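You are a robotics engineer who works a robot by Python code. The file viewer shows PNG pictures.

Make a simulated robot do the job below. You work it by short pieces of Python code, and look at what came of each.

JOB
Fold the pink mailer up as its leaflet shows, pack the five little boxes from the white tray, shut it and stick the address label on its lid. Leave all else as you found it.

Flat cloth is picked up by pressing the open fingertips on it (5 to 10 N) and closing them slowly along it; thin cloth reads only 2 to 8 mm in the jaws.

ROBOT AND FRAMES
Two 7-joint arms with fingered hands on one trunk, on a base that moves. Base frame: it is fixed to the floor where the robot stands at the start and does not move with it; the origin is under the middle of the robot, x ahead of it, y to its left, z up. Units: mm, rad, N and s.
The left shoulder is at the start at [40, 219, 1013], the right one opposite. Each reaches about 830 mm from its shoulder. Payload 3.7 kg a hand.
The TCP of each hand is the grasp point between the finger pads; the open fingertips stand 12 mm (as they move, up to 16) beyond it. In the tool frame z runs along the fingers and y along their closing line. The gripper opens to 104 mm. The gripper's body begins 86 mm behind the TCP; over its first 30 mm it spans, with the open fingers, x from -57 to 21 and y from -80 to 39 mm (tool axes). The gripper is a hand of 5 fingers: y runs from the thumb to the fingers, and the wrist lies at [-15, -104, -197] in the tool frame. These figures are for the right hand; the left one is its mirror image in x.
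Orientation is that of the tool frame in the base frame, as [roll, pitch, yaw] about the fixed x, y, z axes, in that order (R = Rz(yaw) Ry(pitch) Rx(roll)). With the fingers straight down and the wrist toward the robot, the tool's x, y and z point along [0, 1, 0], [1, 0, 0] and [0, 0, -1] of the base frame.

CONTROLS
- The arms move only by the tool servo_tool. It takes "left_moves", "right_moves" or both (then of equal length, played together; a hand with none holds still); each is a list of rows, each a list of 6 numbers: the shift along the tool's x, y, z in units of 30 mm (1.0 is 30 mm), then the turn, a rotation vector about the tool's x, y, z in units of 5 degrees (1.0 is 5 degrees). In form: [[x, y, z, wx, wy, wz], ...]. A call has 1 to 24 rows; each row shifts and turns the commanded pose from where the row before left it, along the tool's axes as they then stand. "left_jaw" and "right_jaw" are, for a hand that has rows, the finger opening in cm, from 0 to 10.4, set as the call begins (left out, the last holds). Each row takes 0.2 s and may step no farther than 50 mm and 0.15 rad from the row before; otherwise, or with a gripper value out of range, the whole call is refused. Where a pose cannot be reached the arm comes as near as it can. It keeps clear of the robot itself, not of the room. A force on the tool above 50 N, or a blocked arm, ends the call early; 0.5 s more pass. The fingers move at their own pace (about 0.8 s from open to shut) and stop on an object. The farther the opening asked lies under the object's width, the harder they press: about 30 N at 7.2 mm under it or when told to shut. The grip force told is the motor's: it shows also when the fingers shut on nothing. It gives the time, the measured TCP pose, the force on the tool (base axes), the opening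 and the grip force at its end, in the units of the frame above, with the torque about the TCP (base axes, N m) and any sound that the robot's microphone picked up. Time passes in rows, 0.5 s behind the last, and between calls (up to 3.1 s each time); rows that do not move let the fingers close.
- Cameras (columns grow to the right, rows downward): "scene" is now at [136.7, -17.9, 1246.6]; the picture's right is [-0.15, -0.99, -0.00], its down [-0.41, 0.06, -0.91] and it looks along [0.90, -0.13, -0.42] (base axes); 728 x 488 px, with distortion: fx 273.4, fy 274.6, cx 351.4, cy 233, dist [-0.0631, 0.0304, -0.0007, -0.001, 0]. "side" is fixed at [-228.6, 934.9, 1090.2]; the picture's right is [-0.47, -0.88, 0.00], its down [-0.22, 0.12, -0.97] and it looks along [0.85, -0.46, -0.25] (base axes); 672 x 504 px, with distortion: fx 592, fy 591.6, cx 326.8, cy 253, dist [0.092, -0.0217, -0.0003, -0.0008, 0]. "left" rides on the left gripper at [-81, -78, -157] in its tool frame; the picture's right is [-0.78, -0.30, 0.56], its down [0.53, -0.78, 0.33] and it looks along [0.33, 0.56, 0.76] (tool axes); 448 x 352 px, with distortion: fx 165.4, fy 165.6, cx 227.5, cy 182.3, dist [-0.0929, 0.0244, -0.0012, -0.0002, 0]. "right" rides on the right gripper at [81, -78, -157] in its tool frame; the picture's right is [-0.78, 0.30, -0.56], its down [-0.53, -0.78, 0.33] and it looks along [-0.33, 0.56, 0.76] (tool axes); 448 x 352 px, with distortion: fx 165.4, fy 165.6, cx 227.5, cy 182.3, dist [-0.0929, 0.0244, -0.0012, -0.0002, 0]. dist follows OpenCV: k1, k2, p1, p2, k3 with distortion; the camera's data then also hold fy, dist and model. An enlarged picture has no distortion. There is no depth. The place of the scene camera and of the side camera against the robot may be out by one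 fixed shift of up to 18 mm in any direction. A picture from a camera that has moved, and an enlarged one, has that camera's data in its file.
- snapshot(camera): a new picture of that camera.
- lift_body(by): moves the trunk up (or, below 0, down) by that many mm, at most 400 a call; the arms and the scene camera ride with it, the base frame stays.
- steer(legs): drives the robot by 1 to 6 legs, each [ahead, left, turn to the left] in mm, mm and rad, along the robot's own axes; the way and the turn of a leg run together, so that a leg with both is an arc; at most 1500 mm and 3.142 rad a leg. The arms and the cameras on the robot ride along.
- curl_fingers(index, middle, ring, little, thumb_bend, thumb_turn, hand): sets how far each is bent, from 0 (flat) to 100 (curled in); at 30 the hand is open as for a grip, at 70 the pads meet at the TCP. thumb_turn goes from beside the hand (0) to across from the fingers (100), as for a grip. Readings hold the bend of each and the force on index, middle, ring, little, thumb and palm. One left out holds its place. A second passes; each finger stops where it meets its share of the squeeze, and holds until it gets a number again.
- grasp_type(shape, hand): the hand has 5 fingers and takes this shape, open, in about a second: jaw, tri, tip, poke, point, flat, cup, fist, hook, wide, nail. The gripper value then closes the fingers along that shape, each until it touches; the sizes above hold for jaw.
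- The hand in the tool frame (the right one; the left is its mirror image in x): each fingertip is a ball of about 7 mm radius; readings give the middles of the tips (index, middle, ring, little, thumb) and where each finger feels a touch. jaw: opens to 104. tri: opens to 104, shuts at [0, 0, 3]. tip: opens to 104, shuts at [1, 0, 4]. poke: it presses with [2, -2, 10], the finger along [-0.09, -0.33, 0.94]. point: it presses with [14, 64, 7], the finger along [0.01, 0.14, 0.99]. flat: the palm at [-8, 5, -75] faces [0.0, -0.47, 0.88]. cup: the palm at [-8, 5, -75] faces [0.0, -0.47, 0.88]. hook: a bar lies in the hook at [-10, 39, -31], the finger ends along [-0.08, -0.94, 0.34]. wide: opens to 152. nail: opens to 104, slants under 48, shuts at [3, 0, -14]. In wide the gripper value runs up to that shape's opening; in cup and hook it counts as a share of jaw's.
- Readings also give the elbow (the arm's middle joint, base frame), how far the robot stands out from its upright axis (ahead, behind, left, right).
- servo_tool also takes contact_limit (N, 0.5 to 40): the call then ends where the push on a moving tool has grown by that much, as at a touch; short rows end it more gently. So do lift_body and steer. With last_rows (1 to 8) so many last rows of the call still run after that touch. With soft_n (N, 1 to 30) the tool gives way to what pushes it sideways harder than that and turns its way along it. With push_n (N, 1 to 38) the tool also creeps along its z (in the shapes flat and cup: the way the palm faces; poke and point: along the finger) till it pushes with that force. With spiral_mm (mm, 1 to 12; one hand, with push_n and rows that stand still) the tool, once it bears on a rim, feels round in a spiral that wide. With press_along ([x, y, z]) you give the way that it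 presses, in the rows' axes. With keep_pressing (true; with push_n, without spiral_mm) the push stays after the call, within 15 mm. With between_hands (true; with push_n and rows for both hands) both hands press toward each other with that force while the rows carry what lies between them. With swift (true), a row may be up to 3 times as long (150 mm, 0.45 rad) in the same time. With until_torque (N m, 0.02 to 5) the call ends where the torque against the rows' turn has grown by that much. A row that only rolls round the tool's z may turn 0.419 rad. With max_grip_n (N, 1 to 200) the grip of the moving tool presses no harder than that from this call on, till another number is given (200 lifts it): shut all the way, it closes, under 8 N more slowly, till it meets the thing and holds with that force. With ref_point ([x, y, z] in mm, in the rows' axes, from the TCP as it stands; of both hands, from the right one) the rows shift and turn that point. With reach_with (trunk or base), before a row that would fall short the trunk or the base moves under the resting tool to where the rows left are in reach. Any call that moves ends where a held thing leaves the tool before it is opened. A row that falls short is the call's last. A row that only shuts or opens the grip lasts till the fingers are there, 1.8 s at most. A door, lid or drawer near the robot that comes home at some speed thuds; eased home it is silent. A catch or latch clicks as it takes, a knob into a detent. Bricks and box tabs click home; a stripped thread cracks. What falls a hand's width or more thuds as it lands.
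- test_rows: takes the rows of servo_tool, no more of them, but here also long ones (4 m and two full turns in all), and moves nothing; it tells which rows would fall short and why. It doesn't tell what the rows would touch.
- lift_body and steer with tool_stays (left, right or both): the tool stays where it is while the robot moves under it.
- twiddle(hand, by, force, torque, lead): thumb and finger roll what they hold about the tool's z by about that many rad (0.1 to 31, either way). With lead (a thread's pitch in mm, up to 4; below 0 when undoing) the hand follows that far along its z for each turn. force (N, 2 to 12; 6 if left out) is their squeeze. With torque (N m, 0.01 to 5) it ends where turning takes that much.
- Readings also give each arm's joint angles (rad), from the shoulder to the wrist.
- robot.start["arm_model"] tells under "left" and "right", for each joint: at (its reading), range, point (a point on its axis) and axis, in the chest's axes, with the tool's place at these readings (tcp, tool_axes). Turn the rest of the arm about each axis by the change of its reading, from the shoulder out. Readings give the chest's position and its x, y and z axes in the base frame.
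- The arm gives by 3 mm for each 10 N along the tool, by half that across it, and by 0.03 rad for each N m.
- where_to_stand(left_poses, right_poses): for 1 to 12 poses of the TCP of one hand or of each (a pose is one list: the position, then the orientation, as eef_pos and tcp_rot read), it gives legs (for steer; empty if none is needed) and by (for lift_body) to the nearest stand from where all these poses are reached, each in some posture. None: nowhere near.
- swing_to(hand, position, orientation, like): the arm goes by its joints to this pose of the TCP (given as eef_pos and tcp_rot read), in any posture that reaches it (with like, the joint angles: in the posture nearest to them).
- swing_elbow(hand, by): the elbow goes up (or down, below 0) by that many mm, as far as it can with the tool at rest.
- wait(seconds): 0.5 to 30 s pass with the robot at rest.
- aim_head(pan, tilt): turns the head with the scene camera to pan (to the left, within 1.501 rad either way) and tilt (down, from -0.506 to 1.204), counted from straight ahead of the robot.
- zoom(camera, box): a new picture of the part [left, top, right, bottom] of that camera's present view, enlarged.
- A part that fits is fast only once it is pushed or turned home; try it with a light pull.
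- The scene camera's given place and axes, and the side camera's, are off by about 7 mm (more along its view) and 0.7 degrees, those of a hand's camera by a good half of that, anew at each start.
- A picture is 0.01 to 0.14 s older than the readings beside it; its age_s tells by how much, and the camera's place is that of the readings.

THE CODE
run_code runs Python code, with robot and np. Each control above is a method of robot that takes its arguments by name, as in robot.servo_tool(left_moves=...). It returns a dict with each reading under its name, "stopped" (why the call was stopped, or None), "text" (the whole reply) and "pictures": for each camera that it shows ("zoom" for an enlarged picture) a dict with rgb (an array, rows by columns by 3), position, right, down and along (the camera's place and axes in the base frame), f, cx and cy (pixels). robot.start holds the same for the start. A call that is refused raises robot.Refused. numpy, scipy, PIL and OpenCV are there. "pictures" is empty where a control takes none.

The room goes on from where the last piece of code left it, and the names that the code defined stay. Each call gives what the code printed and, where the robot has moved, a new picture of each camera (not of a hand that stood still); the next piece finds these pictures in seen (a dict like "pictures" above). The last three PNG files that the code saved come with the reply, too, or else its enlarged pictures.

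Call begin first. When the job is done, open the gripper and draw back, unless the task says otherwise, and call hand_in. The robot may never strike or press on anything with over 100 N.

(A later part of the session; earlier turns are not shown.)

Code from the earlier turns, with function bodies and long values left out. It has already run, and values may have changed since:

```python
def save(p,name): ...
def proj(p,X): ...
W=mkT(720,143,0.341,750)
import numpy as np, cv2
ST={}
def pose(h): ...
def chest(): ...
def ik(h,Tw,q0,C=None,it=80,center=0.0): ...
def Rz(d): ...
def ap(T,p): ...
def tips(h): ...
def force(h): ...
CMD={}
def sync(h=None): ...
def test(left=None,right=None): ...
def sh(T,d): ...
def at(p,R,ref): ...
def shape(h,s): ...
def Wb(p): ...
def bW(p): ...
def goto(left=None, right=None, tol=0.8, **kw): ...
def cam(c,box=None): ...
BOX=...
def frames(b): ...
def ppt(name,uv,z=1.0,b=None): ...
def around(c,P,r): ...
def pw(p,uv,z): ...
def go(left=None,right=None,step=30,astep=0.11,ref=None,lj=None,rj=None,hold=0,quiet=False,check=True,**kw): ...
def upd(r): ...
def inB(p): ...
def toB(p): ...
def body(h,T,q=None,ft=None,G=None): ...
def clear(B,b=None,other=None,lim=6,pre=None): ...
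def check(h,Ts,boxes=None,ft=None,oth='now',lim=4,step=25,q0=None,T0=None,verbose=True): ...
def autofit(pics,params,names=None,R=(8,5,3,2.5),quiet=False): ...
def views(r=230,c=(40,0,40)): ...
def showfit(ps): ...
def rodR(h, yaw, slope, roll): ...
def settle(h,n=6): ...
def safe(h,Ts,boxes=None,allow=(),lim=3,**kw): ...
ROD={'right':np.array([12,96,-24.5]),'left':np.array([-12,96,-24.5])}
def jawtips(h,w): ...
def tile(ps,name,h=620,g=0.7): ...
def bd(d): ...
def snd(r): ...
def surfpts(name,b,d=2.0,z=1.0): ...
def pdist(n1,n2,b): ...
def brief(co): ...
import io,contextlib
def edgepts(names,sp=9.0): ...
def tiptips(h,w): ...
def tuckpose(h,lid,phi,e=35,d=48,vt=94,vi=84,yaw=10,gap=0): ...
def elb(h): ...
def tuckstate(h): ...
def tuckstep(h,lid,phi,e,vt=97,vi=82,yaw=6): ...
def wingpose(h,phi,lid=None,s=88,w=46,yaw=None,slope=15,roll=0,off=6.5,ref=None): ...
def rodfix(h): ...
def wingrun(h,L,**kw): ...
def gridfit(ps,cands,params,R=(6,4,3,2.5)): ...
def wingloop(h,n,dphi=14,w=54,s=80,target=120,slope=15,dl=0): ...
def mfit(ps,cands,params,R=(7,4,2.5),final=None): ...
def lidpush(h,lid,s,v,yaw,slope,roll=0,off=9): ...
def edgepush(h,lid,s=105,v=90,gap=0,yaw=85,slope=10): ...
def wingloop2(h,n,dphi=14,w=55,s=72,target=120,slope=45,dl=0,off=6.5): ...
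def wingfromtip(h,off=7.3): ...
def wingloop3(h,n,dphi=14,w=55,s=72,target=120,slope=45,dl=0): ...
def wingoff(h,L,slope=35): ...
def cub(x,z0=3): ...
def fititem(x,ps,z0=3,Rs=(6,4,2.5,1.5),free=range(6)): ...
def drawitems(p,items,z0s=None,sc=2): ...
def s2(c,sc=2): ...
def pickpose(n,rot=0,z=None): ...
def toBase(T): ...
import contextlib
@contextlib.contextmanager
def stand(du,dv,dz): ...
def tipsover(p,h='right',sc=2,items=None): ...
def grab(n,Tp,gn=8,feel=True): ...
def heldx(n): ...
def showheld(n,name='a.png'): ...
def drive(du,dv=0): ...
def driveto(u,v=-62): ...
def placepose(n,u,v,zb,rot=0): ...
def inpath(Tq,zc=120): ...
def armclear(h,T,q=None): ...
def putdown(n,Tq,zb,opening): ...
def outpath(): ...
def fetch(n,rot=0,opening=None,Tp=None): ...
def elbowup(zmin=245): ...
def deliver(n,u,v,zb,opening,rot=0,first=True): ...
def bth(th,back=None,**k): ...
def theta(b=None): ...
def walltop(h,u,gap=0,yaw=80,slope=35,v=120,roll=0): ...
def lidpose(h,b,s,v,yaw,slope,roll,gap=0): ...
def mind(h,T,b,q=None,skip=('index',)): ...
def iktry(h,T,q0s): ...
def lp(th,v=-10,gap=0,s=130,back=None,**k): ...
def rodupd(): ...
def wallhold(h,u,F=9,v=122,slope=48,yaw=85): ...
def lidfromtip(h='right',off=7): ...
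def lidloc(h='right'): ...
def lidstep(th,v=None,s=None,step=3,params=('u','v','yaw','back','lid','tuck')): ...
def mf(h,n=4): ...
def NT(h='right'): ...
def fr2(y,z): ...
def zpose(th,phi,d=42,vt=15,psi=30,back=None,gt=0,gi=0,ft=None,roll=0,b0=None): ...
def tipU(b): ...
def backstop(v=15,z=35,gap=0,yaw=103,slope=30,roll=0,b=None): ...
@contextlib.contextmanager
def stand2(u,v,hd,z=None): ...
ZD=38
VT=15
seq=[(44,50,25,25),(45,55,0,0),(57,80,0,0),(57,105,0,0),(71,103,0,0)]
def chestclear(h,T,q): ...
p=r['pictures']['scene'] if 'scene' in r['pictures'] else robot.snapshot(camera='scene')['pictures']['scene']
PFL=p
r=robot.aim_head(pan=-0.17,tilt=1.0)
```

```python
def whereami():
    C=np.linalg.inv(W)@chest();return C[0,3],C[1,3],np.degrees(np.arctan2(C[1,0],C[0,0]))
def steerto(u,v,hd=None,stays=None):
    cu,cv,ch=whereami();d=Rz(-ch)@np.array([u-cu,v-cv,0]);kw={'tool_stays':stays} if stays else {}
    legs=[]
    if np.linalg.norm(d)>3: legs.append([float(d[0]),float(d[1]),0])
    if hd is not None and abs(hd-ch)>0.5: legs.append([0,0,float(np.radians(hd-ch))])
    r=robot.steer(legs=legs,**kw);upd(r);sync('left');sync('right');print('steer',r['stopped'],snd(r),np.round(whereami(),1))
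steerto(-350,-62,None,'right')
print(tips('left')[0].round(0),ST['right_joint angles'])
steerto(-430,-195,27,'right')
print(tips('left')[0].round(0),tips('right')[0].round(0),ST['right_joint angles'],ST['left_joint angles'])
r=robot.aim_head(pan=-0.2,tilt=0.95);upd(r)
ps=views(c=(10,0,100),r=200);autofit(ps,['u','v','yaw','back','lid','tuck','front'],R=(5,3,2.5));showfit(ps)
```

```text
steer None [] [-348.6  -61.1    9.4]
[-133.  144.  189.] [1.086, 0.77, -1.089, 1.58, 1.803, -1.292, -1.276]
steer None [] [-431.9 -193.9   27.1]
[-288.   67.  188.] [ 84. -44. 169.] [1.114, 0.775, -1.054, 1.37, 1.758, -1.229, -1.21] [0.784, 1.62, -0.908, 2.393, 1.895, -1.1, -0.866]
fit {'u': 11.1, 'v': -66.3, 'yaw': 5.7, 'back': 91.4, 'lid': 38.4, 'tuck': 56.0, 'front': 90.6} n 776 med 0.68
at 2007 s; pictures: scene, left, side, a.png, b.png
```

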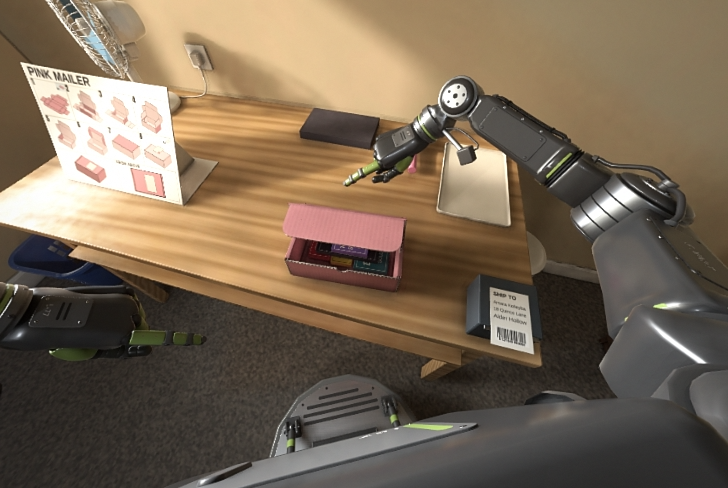

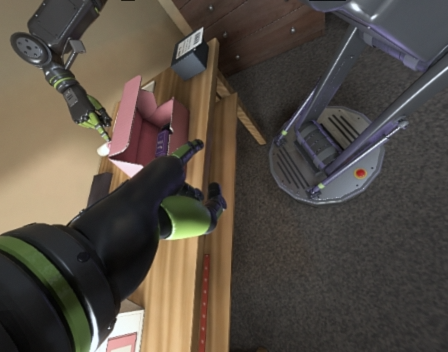

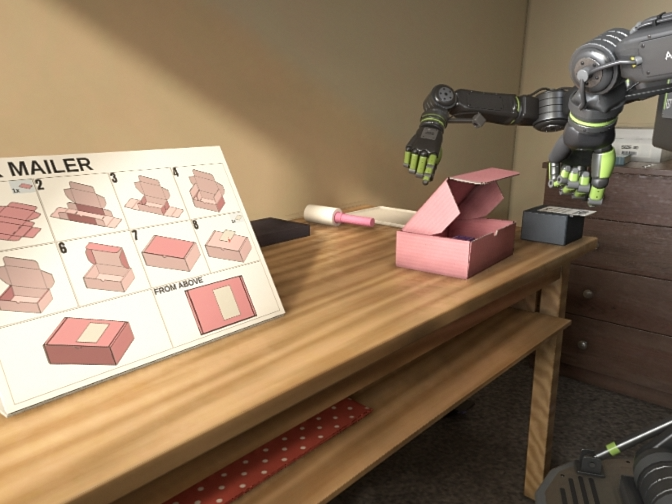

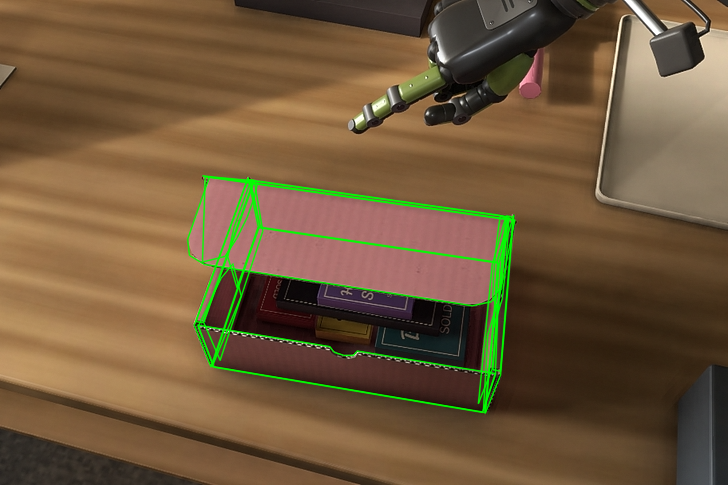

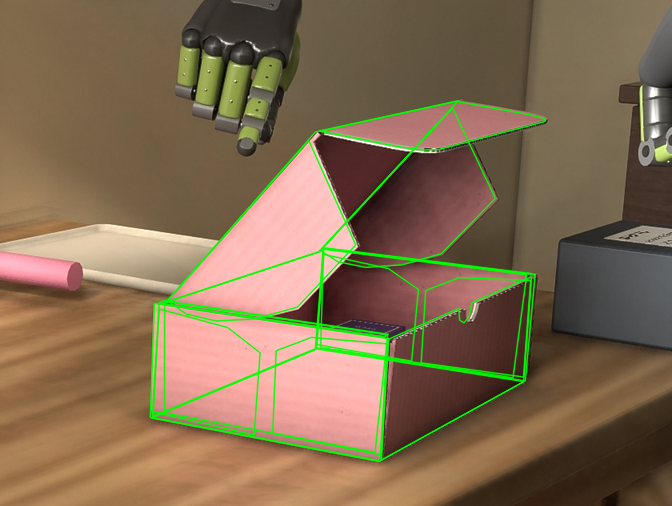

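```python
rodupd();sync('right');sync('left')
bs=lambda gap,z=32: backstop(v=14,z=z,gap=gap,yaw=98,slope=42)
Ts=[sh(bs(25),[0,0,95]),bs(22),bs(2)]
q,res=check('right',Ts,lim=8,verbose=True)
r=goto(right=Ts,step=12,astep=0.05);print(toB(tips('right')[[0,4]]).round(1),ST['right_finger forces'],ST['right_joint angles'])
VT=5
T0,b,e=zpose(44,55,d=ZD,vt=VT,psi=0)
Tpre=sh(T0,bd([-25,0,55]))
Tmid=at([-215,70,240],rodR('left',-35,48,0),ROD['left'])
q,res=check('left',[Tmid,Tpre],lim=15,verbose=True)
```

```text
0 q [ 1.11  0.72 -1.11  1.22  1.72 -1.23 -1.01] margin 0.78  {}
1 q [ 0.98  0.64 -1.13  1.05  1.71 -1.1  -1.18] margin 0.82  {}
2 q [ 0.95  0.69 -1.14  1.18  1.69 -1.06 -1.1 ] margin 0.94  {'index/back': 1.8, 'thumb/back': 6.7, 'thenar/back': 5.1, 'index/lid': 7.9, 'thenar/lid': 5.4}
[[ 90.3  14.3  33.4]
 [ 96.6 -47.3  39.9]] [0.0, 0.1, 0.0, 0.1, 0.1, 0.1] [0.944, 0.691, -1.129, 1.189, 1.684, -1.066, -1.089]
0 q [ 0.94  1.49 -0.78  2.48  1.7  -1.2  -0.01] margin 0.03 IKERR 13 {}
1 q [ 1.35  0.19 -1.2   1.98  1.21 -1.91  1.26] margin 0.03 IKERR 14 {}
at 2011 s; pictures: scene, right, side
```

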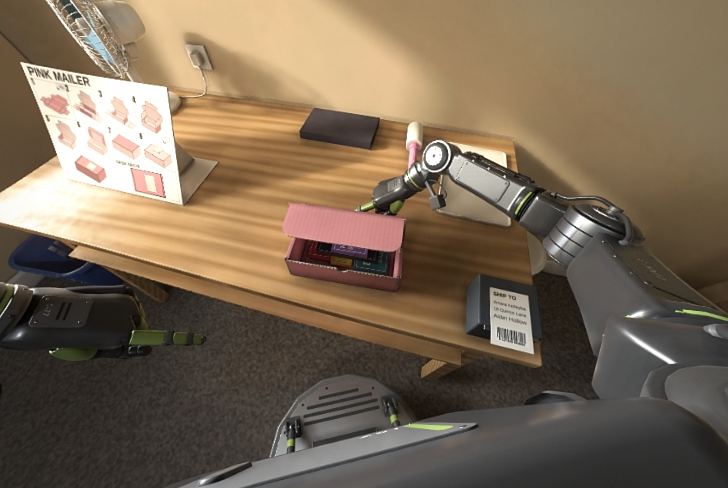

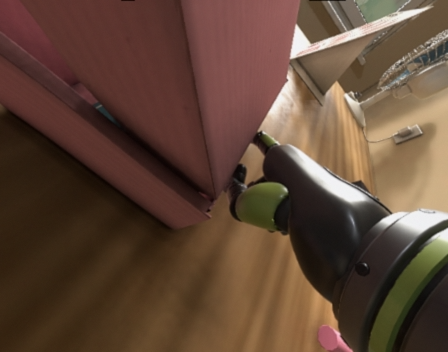

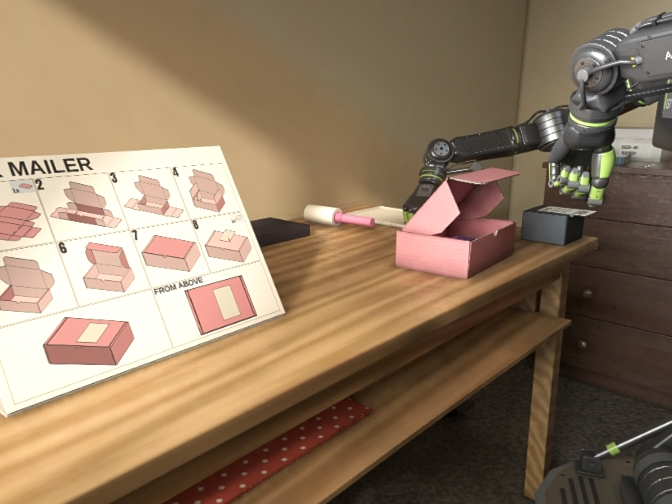

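```python
def zpose2(th,phi,R,d=ZD,vt=VT,gt=0,back=None):
    b=bth(th,back,tuck=phi);a=np.array(ST['left_fingertips'][4])
    return at(ppt('tuck',(307.5+d,vt),-7.5-gt,b),R,a),b
for th,phi in((55,62),(57,72),(57,85)):
    R0=zpose(th,phi,d=ZD,vt=VT,psi=0)[0][:3,:3]
    print(th,phi,'slope',np.degrees(np.arcsin(-(R0@[0,0.76,0.65])[2])).round(0))
    for t2,p2 in((40,56),(46,62),(52,70)):
        T,b=zpose2(t2,p2,R0);cl=clear(body('left',T),b,lim=12)
        print('   ',t2,p2,{'/'.join(k):round(v,1) for k,v in cl.items()})
R0=zpose(57,72,d=ZD,vt=VT,psi=0)[0][:3,:3]
T,b=zpose2(theta(),BOX['tuck'],R0);Tpre=sh(T,bd([-10,0,30]))
Tm1=at([-150,150,260],rodR('left',-60,45,0),ROD['left']);Tm2=at([-70,60,265],rodR('left',-30,45,0),ROD['left'])
q,res=check('left',[Tm1,Tm2,Tpre,T],lim=15,verbose=True)
print(test(left=[Tm1,Tm2,Tpre,T]) if False else '')
```

```text
55 62 slope 47.0
    40 56 {'thumb/tuck': -0.9}
    46 62 {'index/lid': 8.9, 'thumb/tuck': 0.0}
    52 70 {'index/lid': -0.4, 'thumb/tuck': 0.0}
57 72 slope 42.0
    40 56 {'middle/tuck': 11.5, 'thumb/tuck': -3.3}
    46 62 {'thumb/tuck': 0.0}
    52 70 {'index/lid': 5.5, 'thumb/tuck': 0.0}
57 85 slope 38.0
    40 56 {'middle/tuck': 11.1, 'thumb/tuck': -4.9}
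    46 62 {'thumb/tuck': 0.0}
    52 70 {'index/lid': 9.0, 'thumb/tuck': 0.0}
0 q [ 1.06  1.16 -0.8   1.86  1.86 -1.5  -0.77] margin 0.2  {}
1 q [ 1.16  0.95 -0.92  2.22  1.41 -1.41  0.28] margin 0.29  {}
2 q [ 1.23  0.25 -1.27  2.16  0.76 -1.82  1.28] margin 0.19  {}
3 q [ 1.19  0.26 -1.33  2.12  0.68 -1.74  1.26] margin 0.22  {'thumb/tuck': -3.4, 'middle/tuck': 11.5}
at 2011 s; pictures: none, as the robot has not moved
```

```python
Ts=[Tm1,Tm2,Tpre,sh(T,[0,0,10])]
safe('left',Ts,lim=3)
r=goto(left=Ts,step=14,astep=0.05);print(ST['left_joint angles'],elb('left'),ST['left_finger forces'],toB(tips('left')[[0,4]]).round(1))
ps=views(c=(-10,0,120),r=190);autofit(ps,['u','v','yaw','back','lid','tuck'],R=(4,3,2.5));showfit(ps)
```

```text
[1.243, 0.271, -1.342, 2.14, 0.728, -1.738, 1.285] [-262.  211.  314.] [0.0, 0.1, 0.0, 0.0, 0.0, 0.0] [[ 13.6   6.6 212.6]
 [-58.7   6.5 210.1]]
fit {'u': 11.2, 'v': -66.1, 'yaw': 5.7, 'back': 92.3, 'lid': 37.4, 'tuck': 55.7} n 595 med 0.63
at 2022 s; pictures: scene, left, side, a.png, b.png
```

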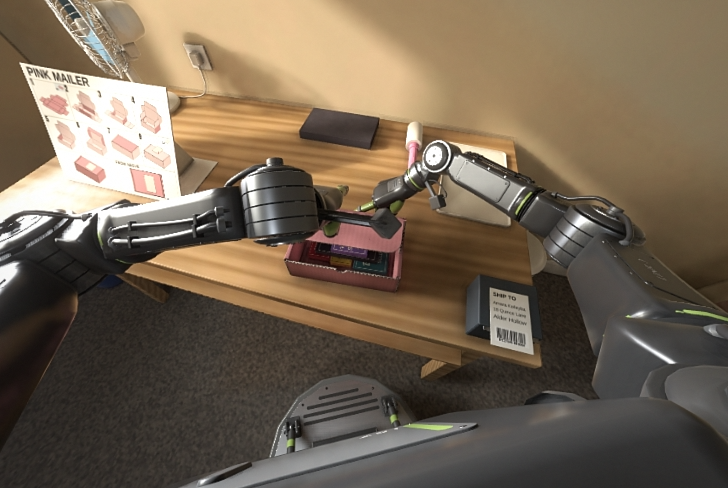

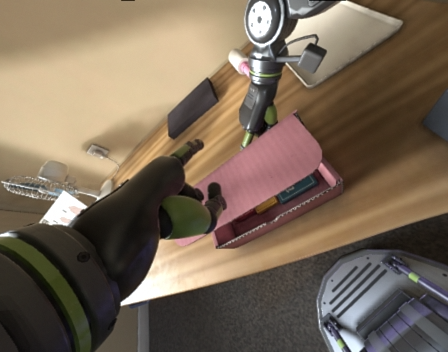

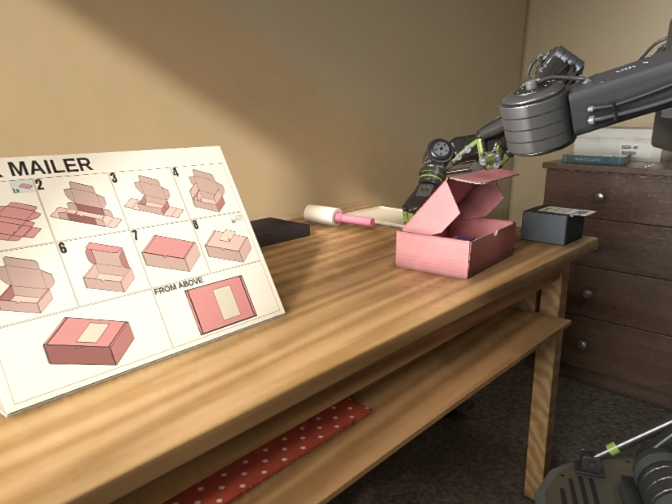

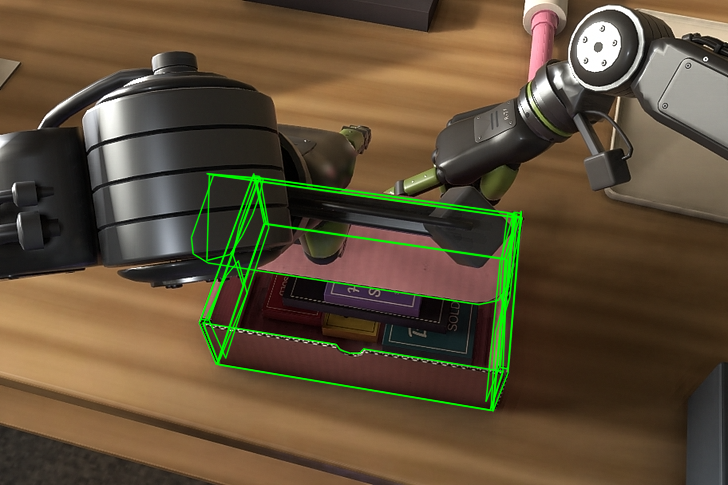

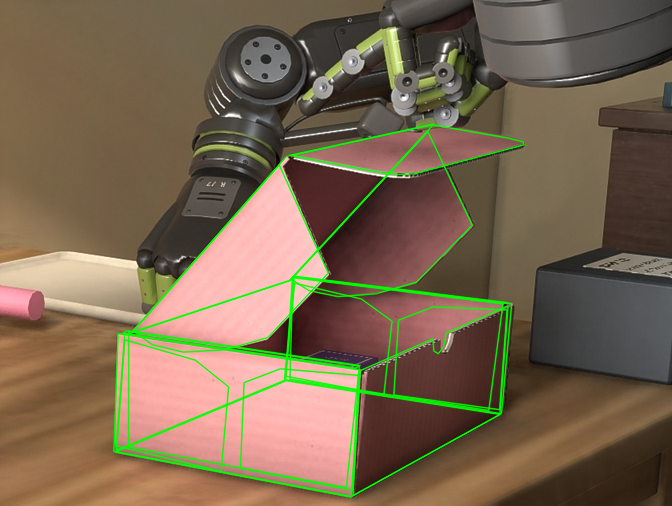

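```python
BOX['back']=91.4;BOX['lid']=38.4
def zloc():
    t=tips('left');F=frames(BOX)
    a=ap(np.linalg.inv(F['tuck']),t[4]);c=ap(np.linalg.inv(F['lid']),t[0])
    return 'thumb d,v,off',np.round([a[0]-307.5,a[1],a[2]],1).tolist(),'index e,off',np.round([307.5-c[0],c[2]],1).tolist()
def zfit(th,phi,r=None):
    ps=views(c=(-10,0,100),r=180)
    BOX['lid']=th-(BOX['back']-90);BOX['tuck']=phi
    with contextlib.redirect_stdout(io.StringIO()) as s_:
        mfit(ps,{'lid':[BOX['lid']-3,BOX['lid']+2],'tuck':[phi-8,phi]},['u','v','yaw','back','lid','tuck'],R=(6,4,2.5),final=['u','v','yaw','back','lid','tuck','front'])
    print('th',round(theta(),1),{k:round(BOX[k],1) for k in('u','v','yaw','back','tuck','front')},s_.getvalue().split(' n ')[-1].strip(),'tip',tipU(BOX),*zloc())
    print('    L',ST['left_finger forces'],'R',ST['right_finger forces'],force('left').round(1),force('right').round(1),(r['stopped'],snd(r)) if r else '')
    return ps
for th,phi in((46,62),(52,70)):
    T,b=zpose2(th,phi,R0);r=go(left=T,step=3,astep=0.03,quiet=True,hold=2);ps=zfit(th,phi,r)
showfit(ps)
```

```text
th 44.7 {'u': 10.9, 'v': -66.4, 'yaw': 5.5, 'back': 91.6, 'tuck': 61.8, 'front': 89.9} 528 med 0.63 tip [-97.8 167.9] thumb d,v,off [41.3, 3.0, -6.2] index e,off [24.6, -18.7]
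    L [0.1, 0.0, 0.1, 0.0, 0.7, 0.0] R [0.1, 0.0, 0.0, 0.0, 0.0, 0.0] [ 0.2 -0.2  1.2] [-0.4 -0.6  0.1] (None, [])
th 54.5 {'u': 11.5, 'v': -66.5, 'yaw': 5.6, 'back': 90.7, 'tuck': 66.1, 'front': 89.4} 565 med 0.59 tip [-107.3  132.4] thumb d,v,off [36.3, 4.3, -10.0] index e,off [34.9, -16.4]
    L [0.0, 0.1, 0.0, 0.1, 1.4, 0.0] R [0.0, 0.1, 0.1, 0.0, 0.0, 0.0] [-1.5 -0.1  0.3] [-1.1  0.8 -0.6] (None, [])
at 2028 s; pictures: scene, left, side, a.png, b.png
```

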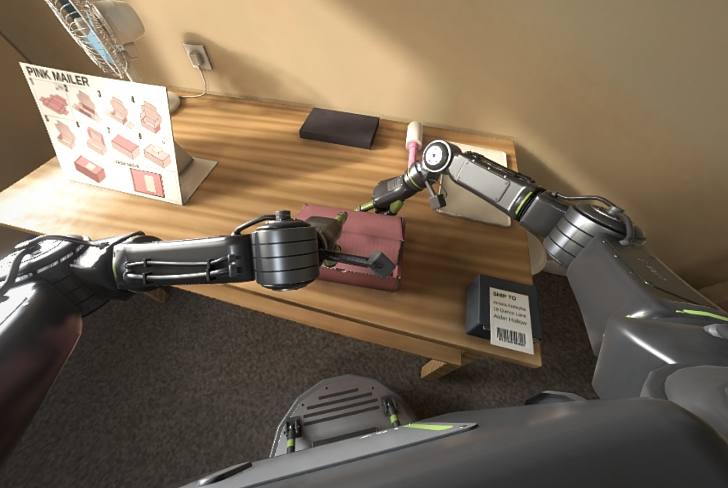

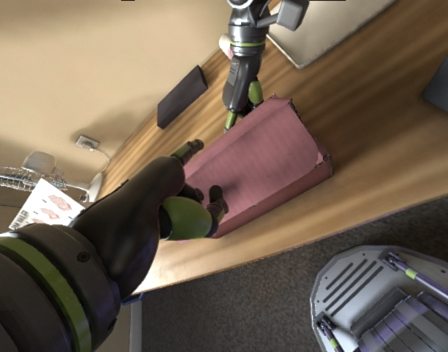

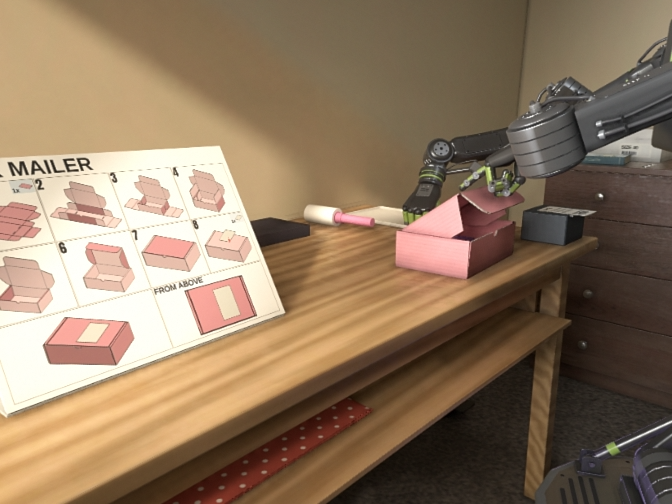

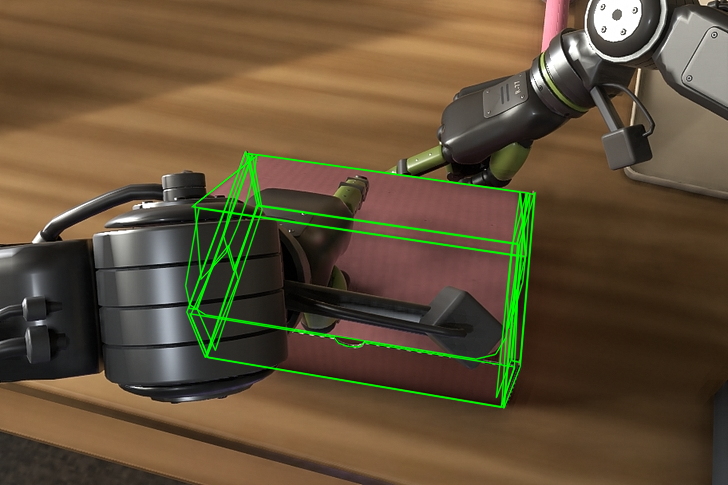

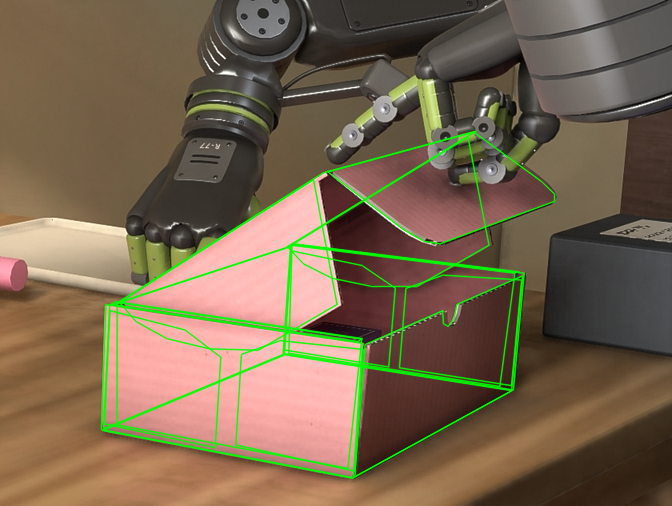

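```python
def zstep(th,phi,d=None,gi=0,step=2.5):
    T,b,e=zpose(th,phi,d=ZD if d is None else d,vt=VT,psi=0,gi=gi)
    r=go(left=T,step=step,astep=0.025,quiet=True,hold=2);return zfit(th,phi,r)
ps=zstep(53,78,gi=3)
if theta()<59: ps=zstep(53.5,90,gi=2)
showfit(ps)
```

```text
th 55.0 {'u': 17.0, 'v': -66.2, 'yaw': 6.0, 'back': 90.7, 'tuck': 70.2, 'front': 89.7} 583 med 0.6 tip [-105.1  126.3] thumb d,v,off [28.1, 4.0, -9.3] index e,off [36.3, -11.8]
    L [0.1, 0.0, 0.0, 0.0, 4.0, 0.1] R [1.4, 0.0, 0.1, 0.0, 0.0, 0.0] [-3.4 -0.1  2.6] [1.  0.2 0. ] (None, [])
th 50.8 {'u': 18.1, 'v': -65.7, 'yaw': 5.8, 'back': 90.3, 'tuck': 93.0, 'front': 89.8} 512 med 0.65 tip [-82.5 119. ] thumb d,v,off [43.0, 5.7, -14.1] index e,off [33.3, -2.6]
    L [0.1, 0.0, 0.0, 0.0, 5.0, 0.1] R [2.8, 0.1, 0.1, 0.0, 0.1, 0.0] [-3.4 -0.1  3. ] [2.1 1.1 0.2] (None, [])
at 2033 s; pictures: scene, right, left, side, a.png, b.png
```

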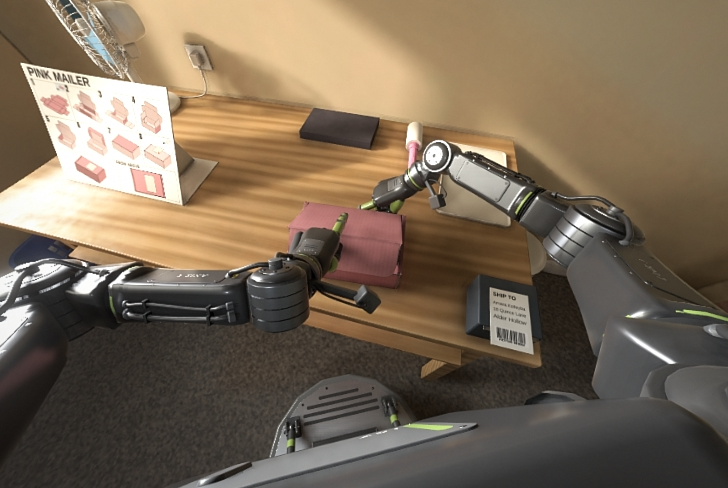

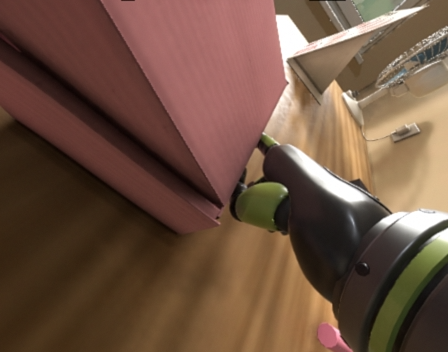

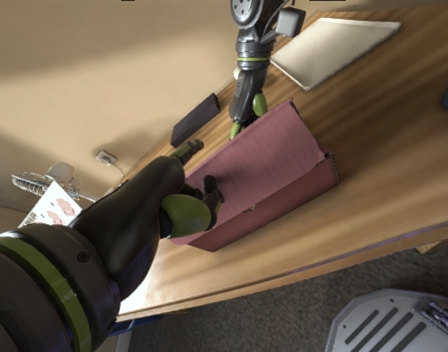

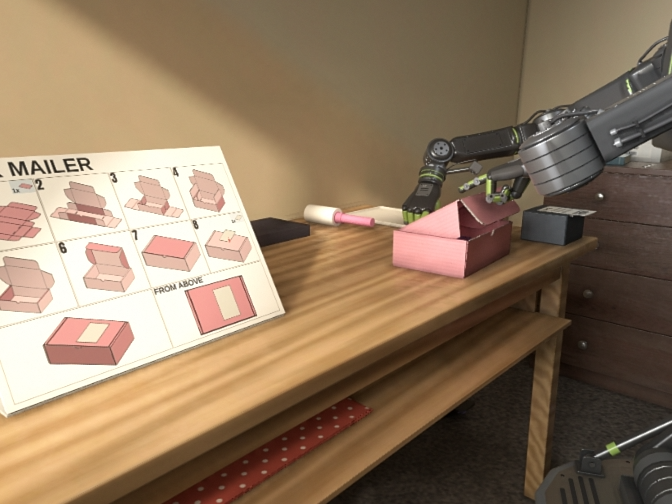

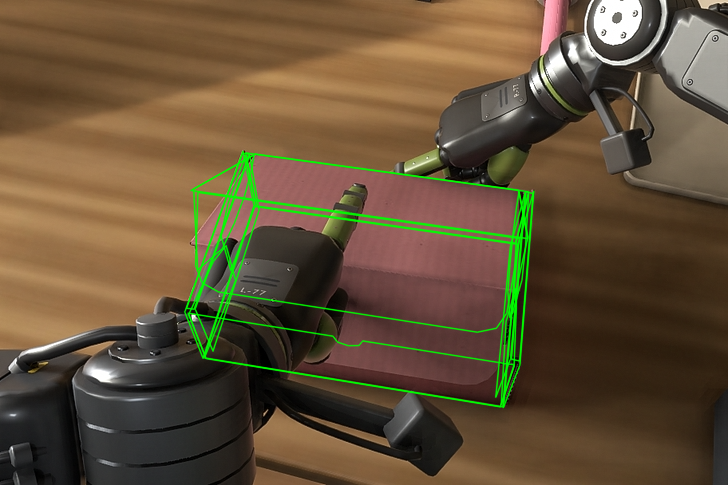

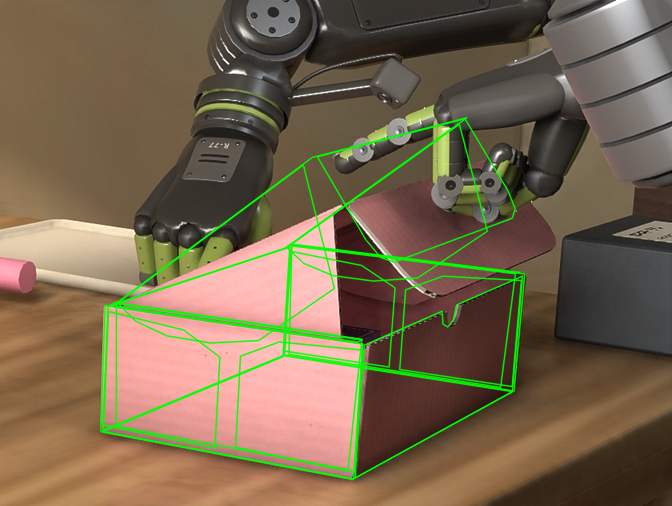

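```python
ps=views(c=(-10,0,100),r=180)
mfit(ps,{'lid':[58,63,68],'tuck':[60,68,76]},['u','v','yaw','back','lid','tuck'],R=(6,4,2.5),final=['u','v','yaw','back','lid','tuck','front'])
print(theta(),tipU(BOX),*zloc());showfit(ps)
print(mf('left').round(2),mf('right').round(2),ST['left_touch'],ST['left_fingertips'],ST['left_finger forces'])
q=around('side',tips('left')[4],70);tile([q],'c.png',500,0.7)
```

```text
fit {'u': 18.5, 'v': -66.2, 'yaw': 5.8, 'back': 90.4, 'lid': 63.8, 'tuck': 67.7, 'front': 88.7} n 622 med 0.55
64.19410572065979 [-112.2   98.8] thumb d,v,off [11.0, 6.2, -14.7] index e,off [37.5, -30.2]
[-3.64  0.22  2.4 ] [3.2  0.28 0.73] [None, None, None, None, [-6.8, 35.4, -21.2]] [[-12.6, 96.4, -23.2], [10.0, -7.2, -58.4], [25.5, -9.6, -62.5], [36.2, -9.0, -66.8], [-12.2, 27.7, -26.9]] [0.0, 0.0, 0.1, 0.0, 3.5, 0.0]
at 2037 s; pictures: scene, left, side, a.png, b.png, c.png
```

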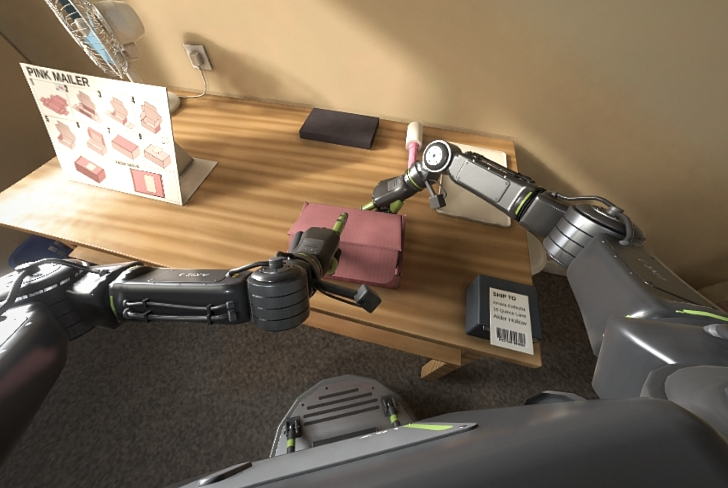

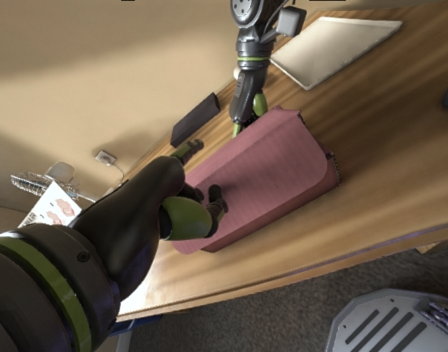

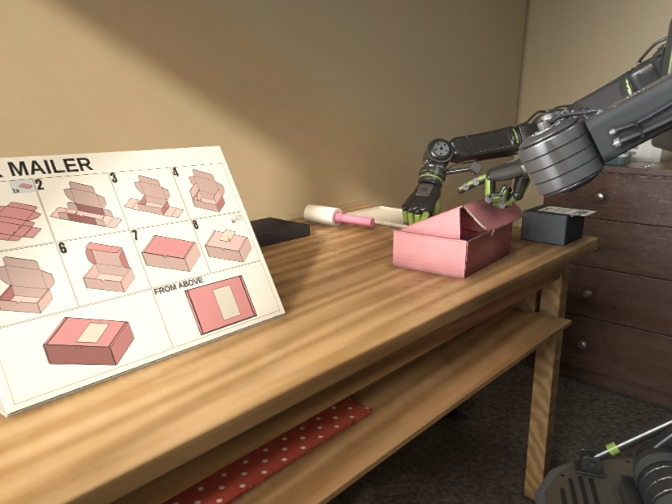

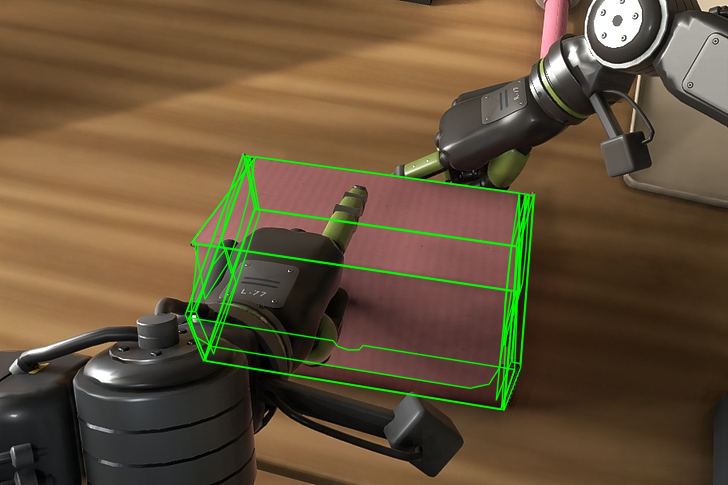

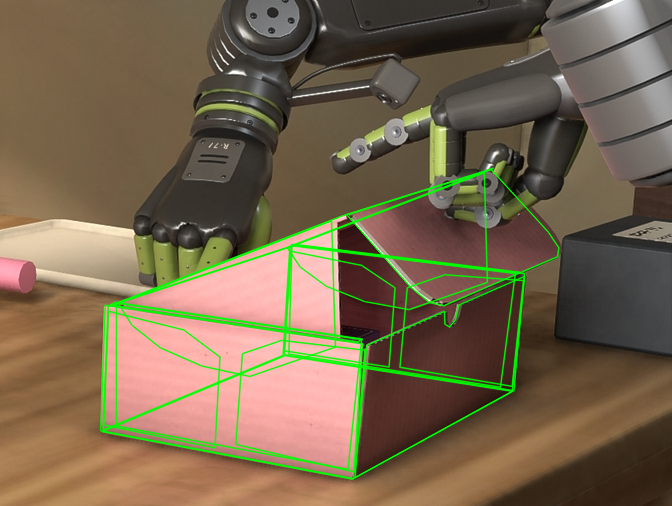

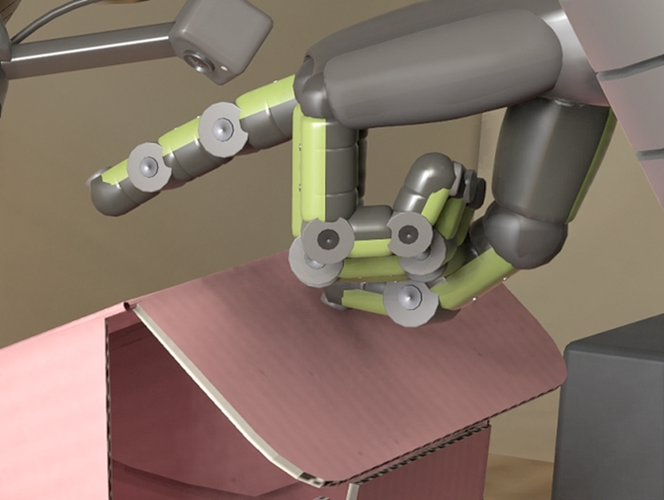

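```python
sync('left');T=CMD['left']
r=go(left=[sh(T,bd([-10,0,8])),sh(T,bd([-22,0,35])),sh(T,bd([-30,0,85]))],step=4,quiet=True,hold=1);print(r['stopped'],snd(r))
ps=views(c=(-10,0,100),r=180)
mfit(ps,{'lid':[47,51,55],'tuck':[54,60]},['u','v','yaw','back','lid','tuck'],R=(6,4,2.5),final=['u','v','yaw','back','lid','tuck','front'])
print(theta(),tipU(BOX),toB(tips('right')[[0,4]]).round(1),ST['right_finger forces']);showfit(ps)
for w in(60,70,80):
    ft=jawtips('left',w)
    for th,phi,d in((51,57,62),(60,75,62),(57,102,60),(62,102,50),(69,101,36)):
        b=bth(th,tuck=phi)
        a,c=ft[4],(ft[0]+ft[1])/2;c=np.array([a[0],c[1],c[2]]);f2=ft.copy();f2[0]=c
        T,b,e=zpose(th,phi,d=d,vt=0,psi=0,ft=f2)
        cl=clear(body('left',T,None,ft),b,lim=10)
        print(w,th,phi,d,'e',round(e),'slope',np.degrees(np.arcsin(-(T[:3,:3]@[0,0.76,0.65])[2])).round(0),'wrist',ap(T,[15,-104,-197]).round(0),{'/'.join(k):round(float(v),1) for k,v in cl.items()})
```

```text
None []
fit {'u': 13.6, 'v': -66.8, 'yaw': 6.3, 'back': 90.4, 'lid': 49.9, 'tuck': 59.7, 'front': 88.9} n 566 med 0.5
50.25005727119708 [-105.   153.2] [[ 89.   15.1  33.6]
 [ 94.7 -48.3  38.9]] [0.0, 0.0, 0.1, 0.0, 0.0, 0.0]
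60 51 57 62 e 8 slope 30.0 wrist [-191.  -74.  347.] {'index/lid': -0.0, 'middle/lid': -0.4, 'ring/lid': 3.0, 'index/tuck': 3.7, 'middle/tuck': 3.7, 'ring/tuck': 5.0, 'thumb/tuck': 0.0}
60 60 75 62 e 8 slope 6.0 wrist [-258.  -82.  244.] {'index/lid': -0.1, 'middle/lid': -0.3, 'ring/lid': 2.3, 'index/tuck': 4.5, 'middle/tuck': 4.7, 'ring/tuck': 4.8, 'thumb/tuck': 0.0}
60 57 102 60 e 29 slope 3.0 wrist [-241.  -80.  226.] {'index/lid': -0.1, 'middle/lid': -0.3, 'ring/lid': 2.0, 'little/lid': 6.5, 'thumb/tuck': 0.0}
60 62 102 50 e 45 slope 14.0 wrist [-215.  -77.  252.] {'index/lid': -0.0, 'middle/lid': -0.4, 'ring/lid': 2.8, 'thumb/tuck': 0.0}
60 69 101 36 e 56 slope 22.0 wrist [-193.  -75.  267.] {'index/lid': 0.0, 'middle/lid': -0.4, 'ring/lid': 3.3, 'thumb/tuck': 0.0}
70 51 57 62 e 21 slope 37.0 wrist [-162.  -71.  359.] {'index/lid': 0.0, 'middle/lid': -0.4, 'ring/lid': 3.2, 'thumb/tuck': 0.0}
70 60 75 62 e 27 slope 18.0 wrist [-225.  -78.  276.] {'index/lid': 0.0, 'middle/lid': -0.4, 'ring/lid': 2.8, 'thumb/tuck': 0.0}
70 57 102 60 e 51 slope 17.0 wrist [-203.  -76.  266.] {'index/lid': -0.0, 'middle/lid': -0.4, 'ring/lid': 2.7, 'thumb/tuck': 0.0}
70 62 102 50 e 60 slope 22.0 wrist [-187.  -74.  274.] {'index/lid': 0.0, 'middle/lid': -0.4, 'ring/lid': 3.1, 'thumb/tuck': 0.0}
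70 69 101 36 e 68 slope 27.0 wrist [-172.  -72.  278.] {'index/lid': 0.1, 'middle/lid': -0.5, 'ring/lid': 3.4, 'thumb/tuck': 0.0}
80 51 57 62 e 34 slope 42.0 wrist [-140.  -69.  364.] {'index/lid': 0.1, 'middle/lid': -0.5, 'ring/lid': 3.3, 'thumb/tuck': 0.0}
80 60 75 62 e 42 slope 25.0 wrist [-200.  -75.  293.] {'index/lid': 0.1, 'middle/lid': -0.5, 'ring/lid': 3.0, 'thumb/tuck': 0.0}
80 57 102 60 e 67 slope 25.0 wrist [-175.  -73.  285.] {'index/lid': 0.1, 'middle/lid': -0.5, 'ring/lid': 2.9, 'thumb/tuck': 0.0}
80 62 102 50 e 74 slope 28.0 wrist [-164.  -71.  286.] {'index/lid': 0.1, 'middle/lid': -0.5, 'ring/lid': 3.2, 'thumb/tuck': 0.0}
80 69 101 36 e 80 slope 31.0 wrist [-155.  -70.  286.] {'index/lid': 0.1, 'middle/lid': -0.5, 'ring/lid': 3.4, 'thumb/tuck': 0.0}
at 2043 s; pictures: scene, right, left, side, a.png, b.png
```

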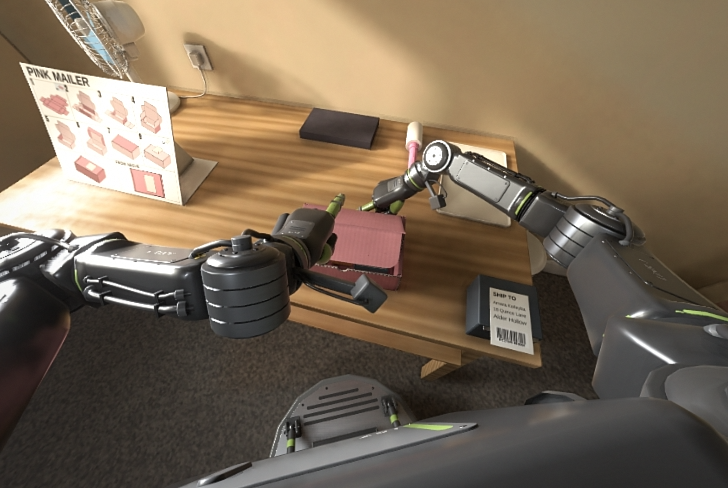

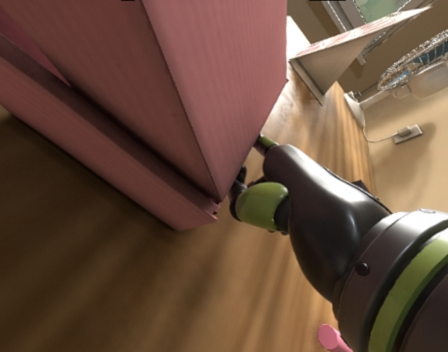

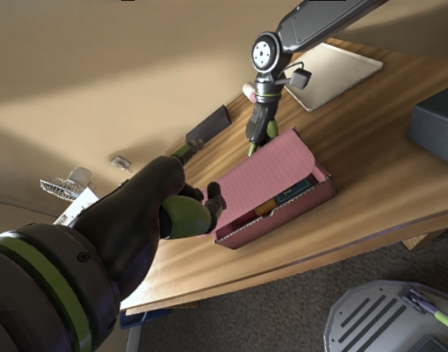

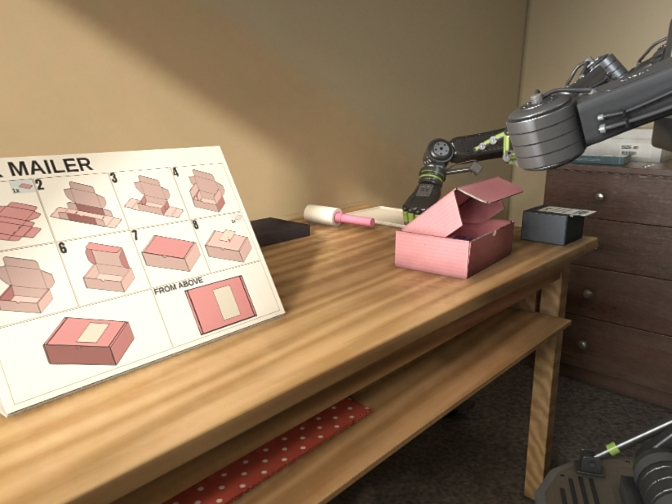

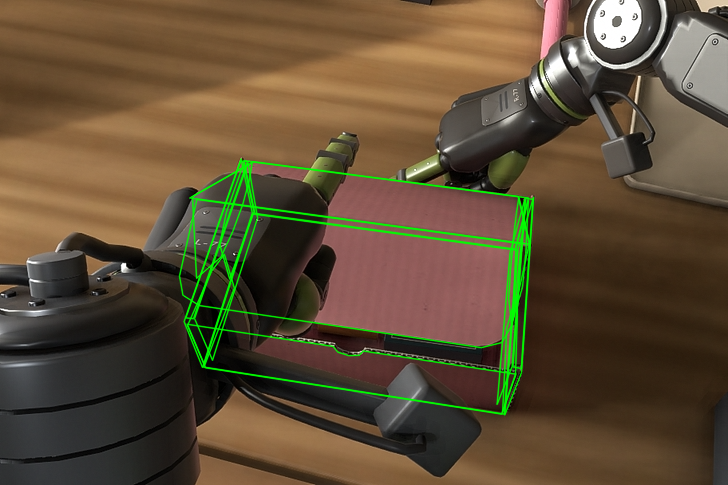

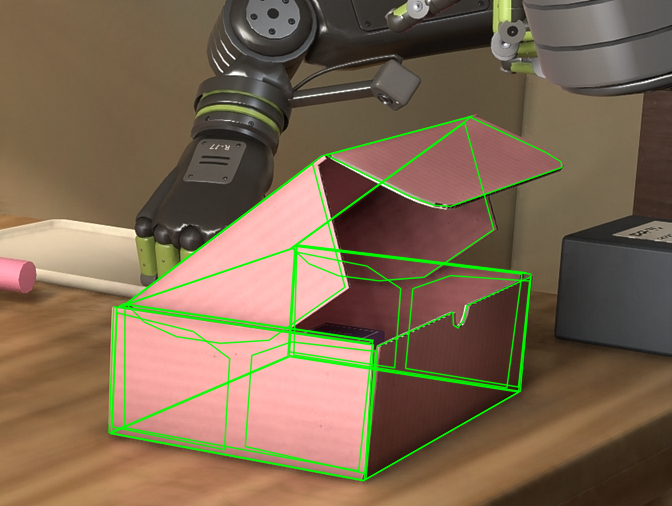

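```python
print({k:round(float(v),1) for k,v in clear(body('left',pose('left'),None,jawtips('left',104)),lim=40).items()})
goto(left=sh(CMD['left'],[0,0,15]),step=8)
shape('left','jaw');upd(robot.wait(seconds=1.5));settle('left');sync('left')
go(left=CMD['left'],lj=74,hold=5,quiet=True,max_grip_n=25);settle('left');print(ST['left_fingertips'],ST['left_width'])
```

```text
{('index', 'lid'): 32.5, ('middle', 'lid'): 31.2, ('ring', 'lid'): 33.8, ('index', 'tuck'): 29.1, ('middle', 'tuck'): 27.8, ('ring', 'tuck'): 31.2}
[[-5.9, 44.1, 4.0], [10.7, 45.7, 3.7], [26.6, 45.7, 0.1], [43.1, 45.0, -13.5], [-0.7, -44.8, 3.0]] 73.5
at 2051 s; pictures: scene, left, side
```

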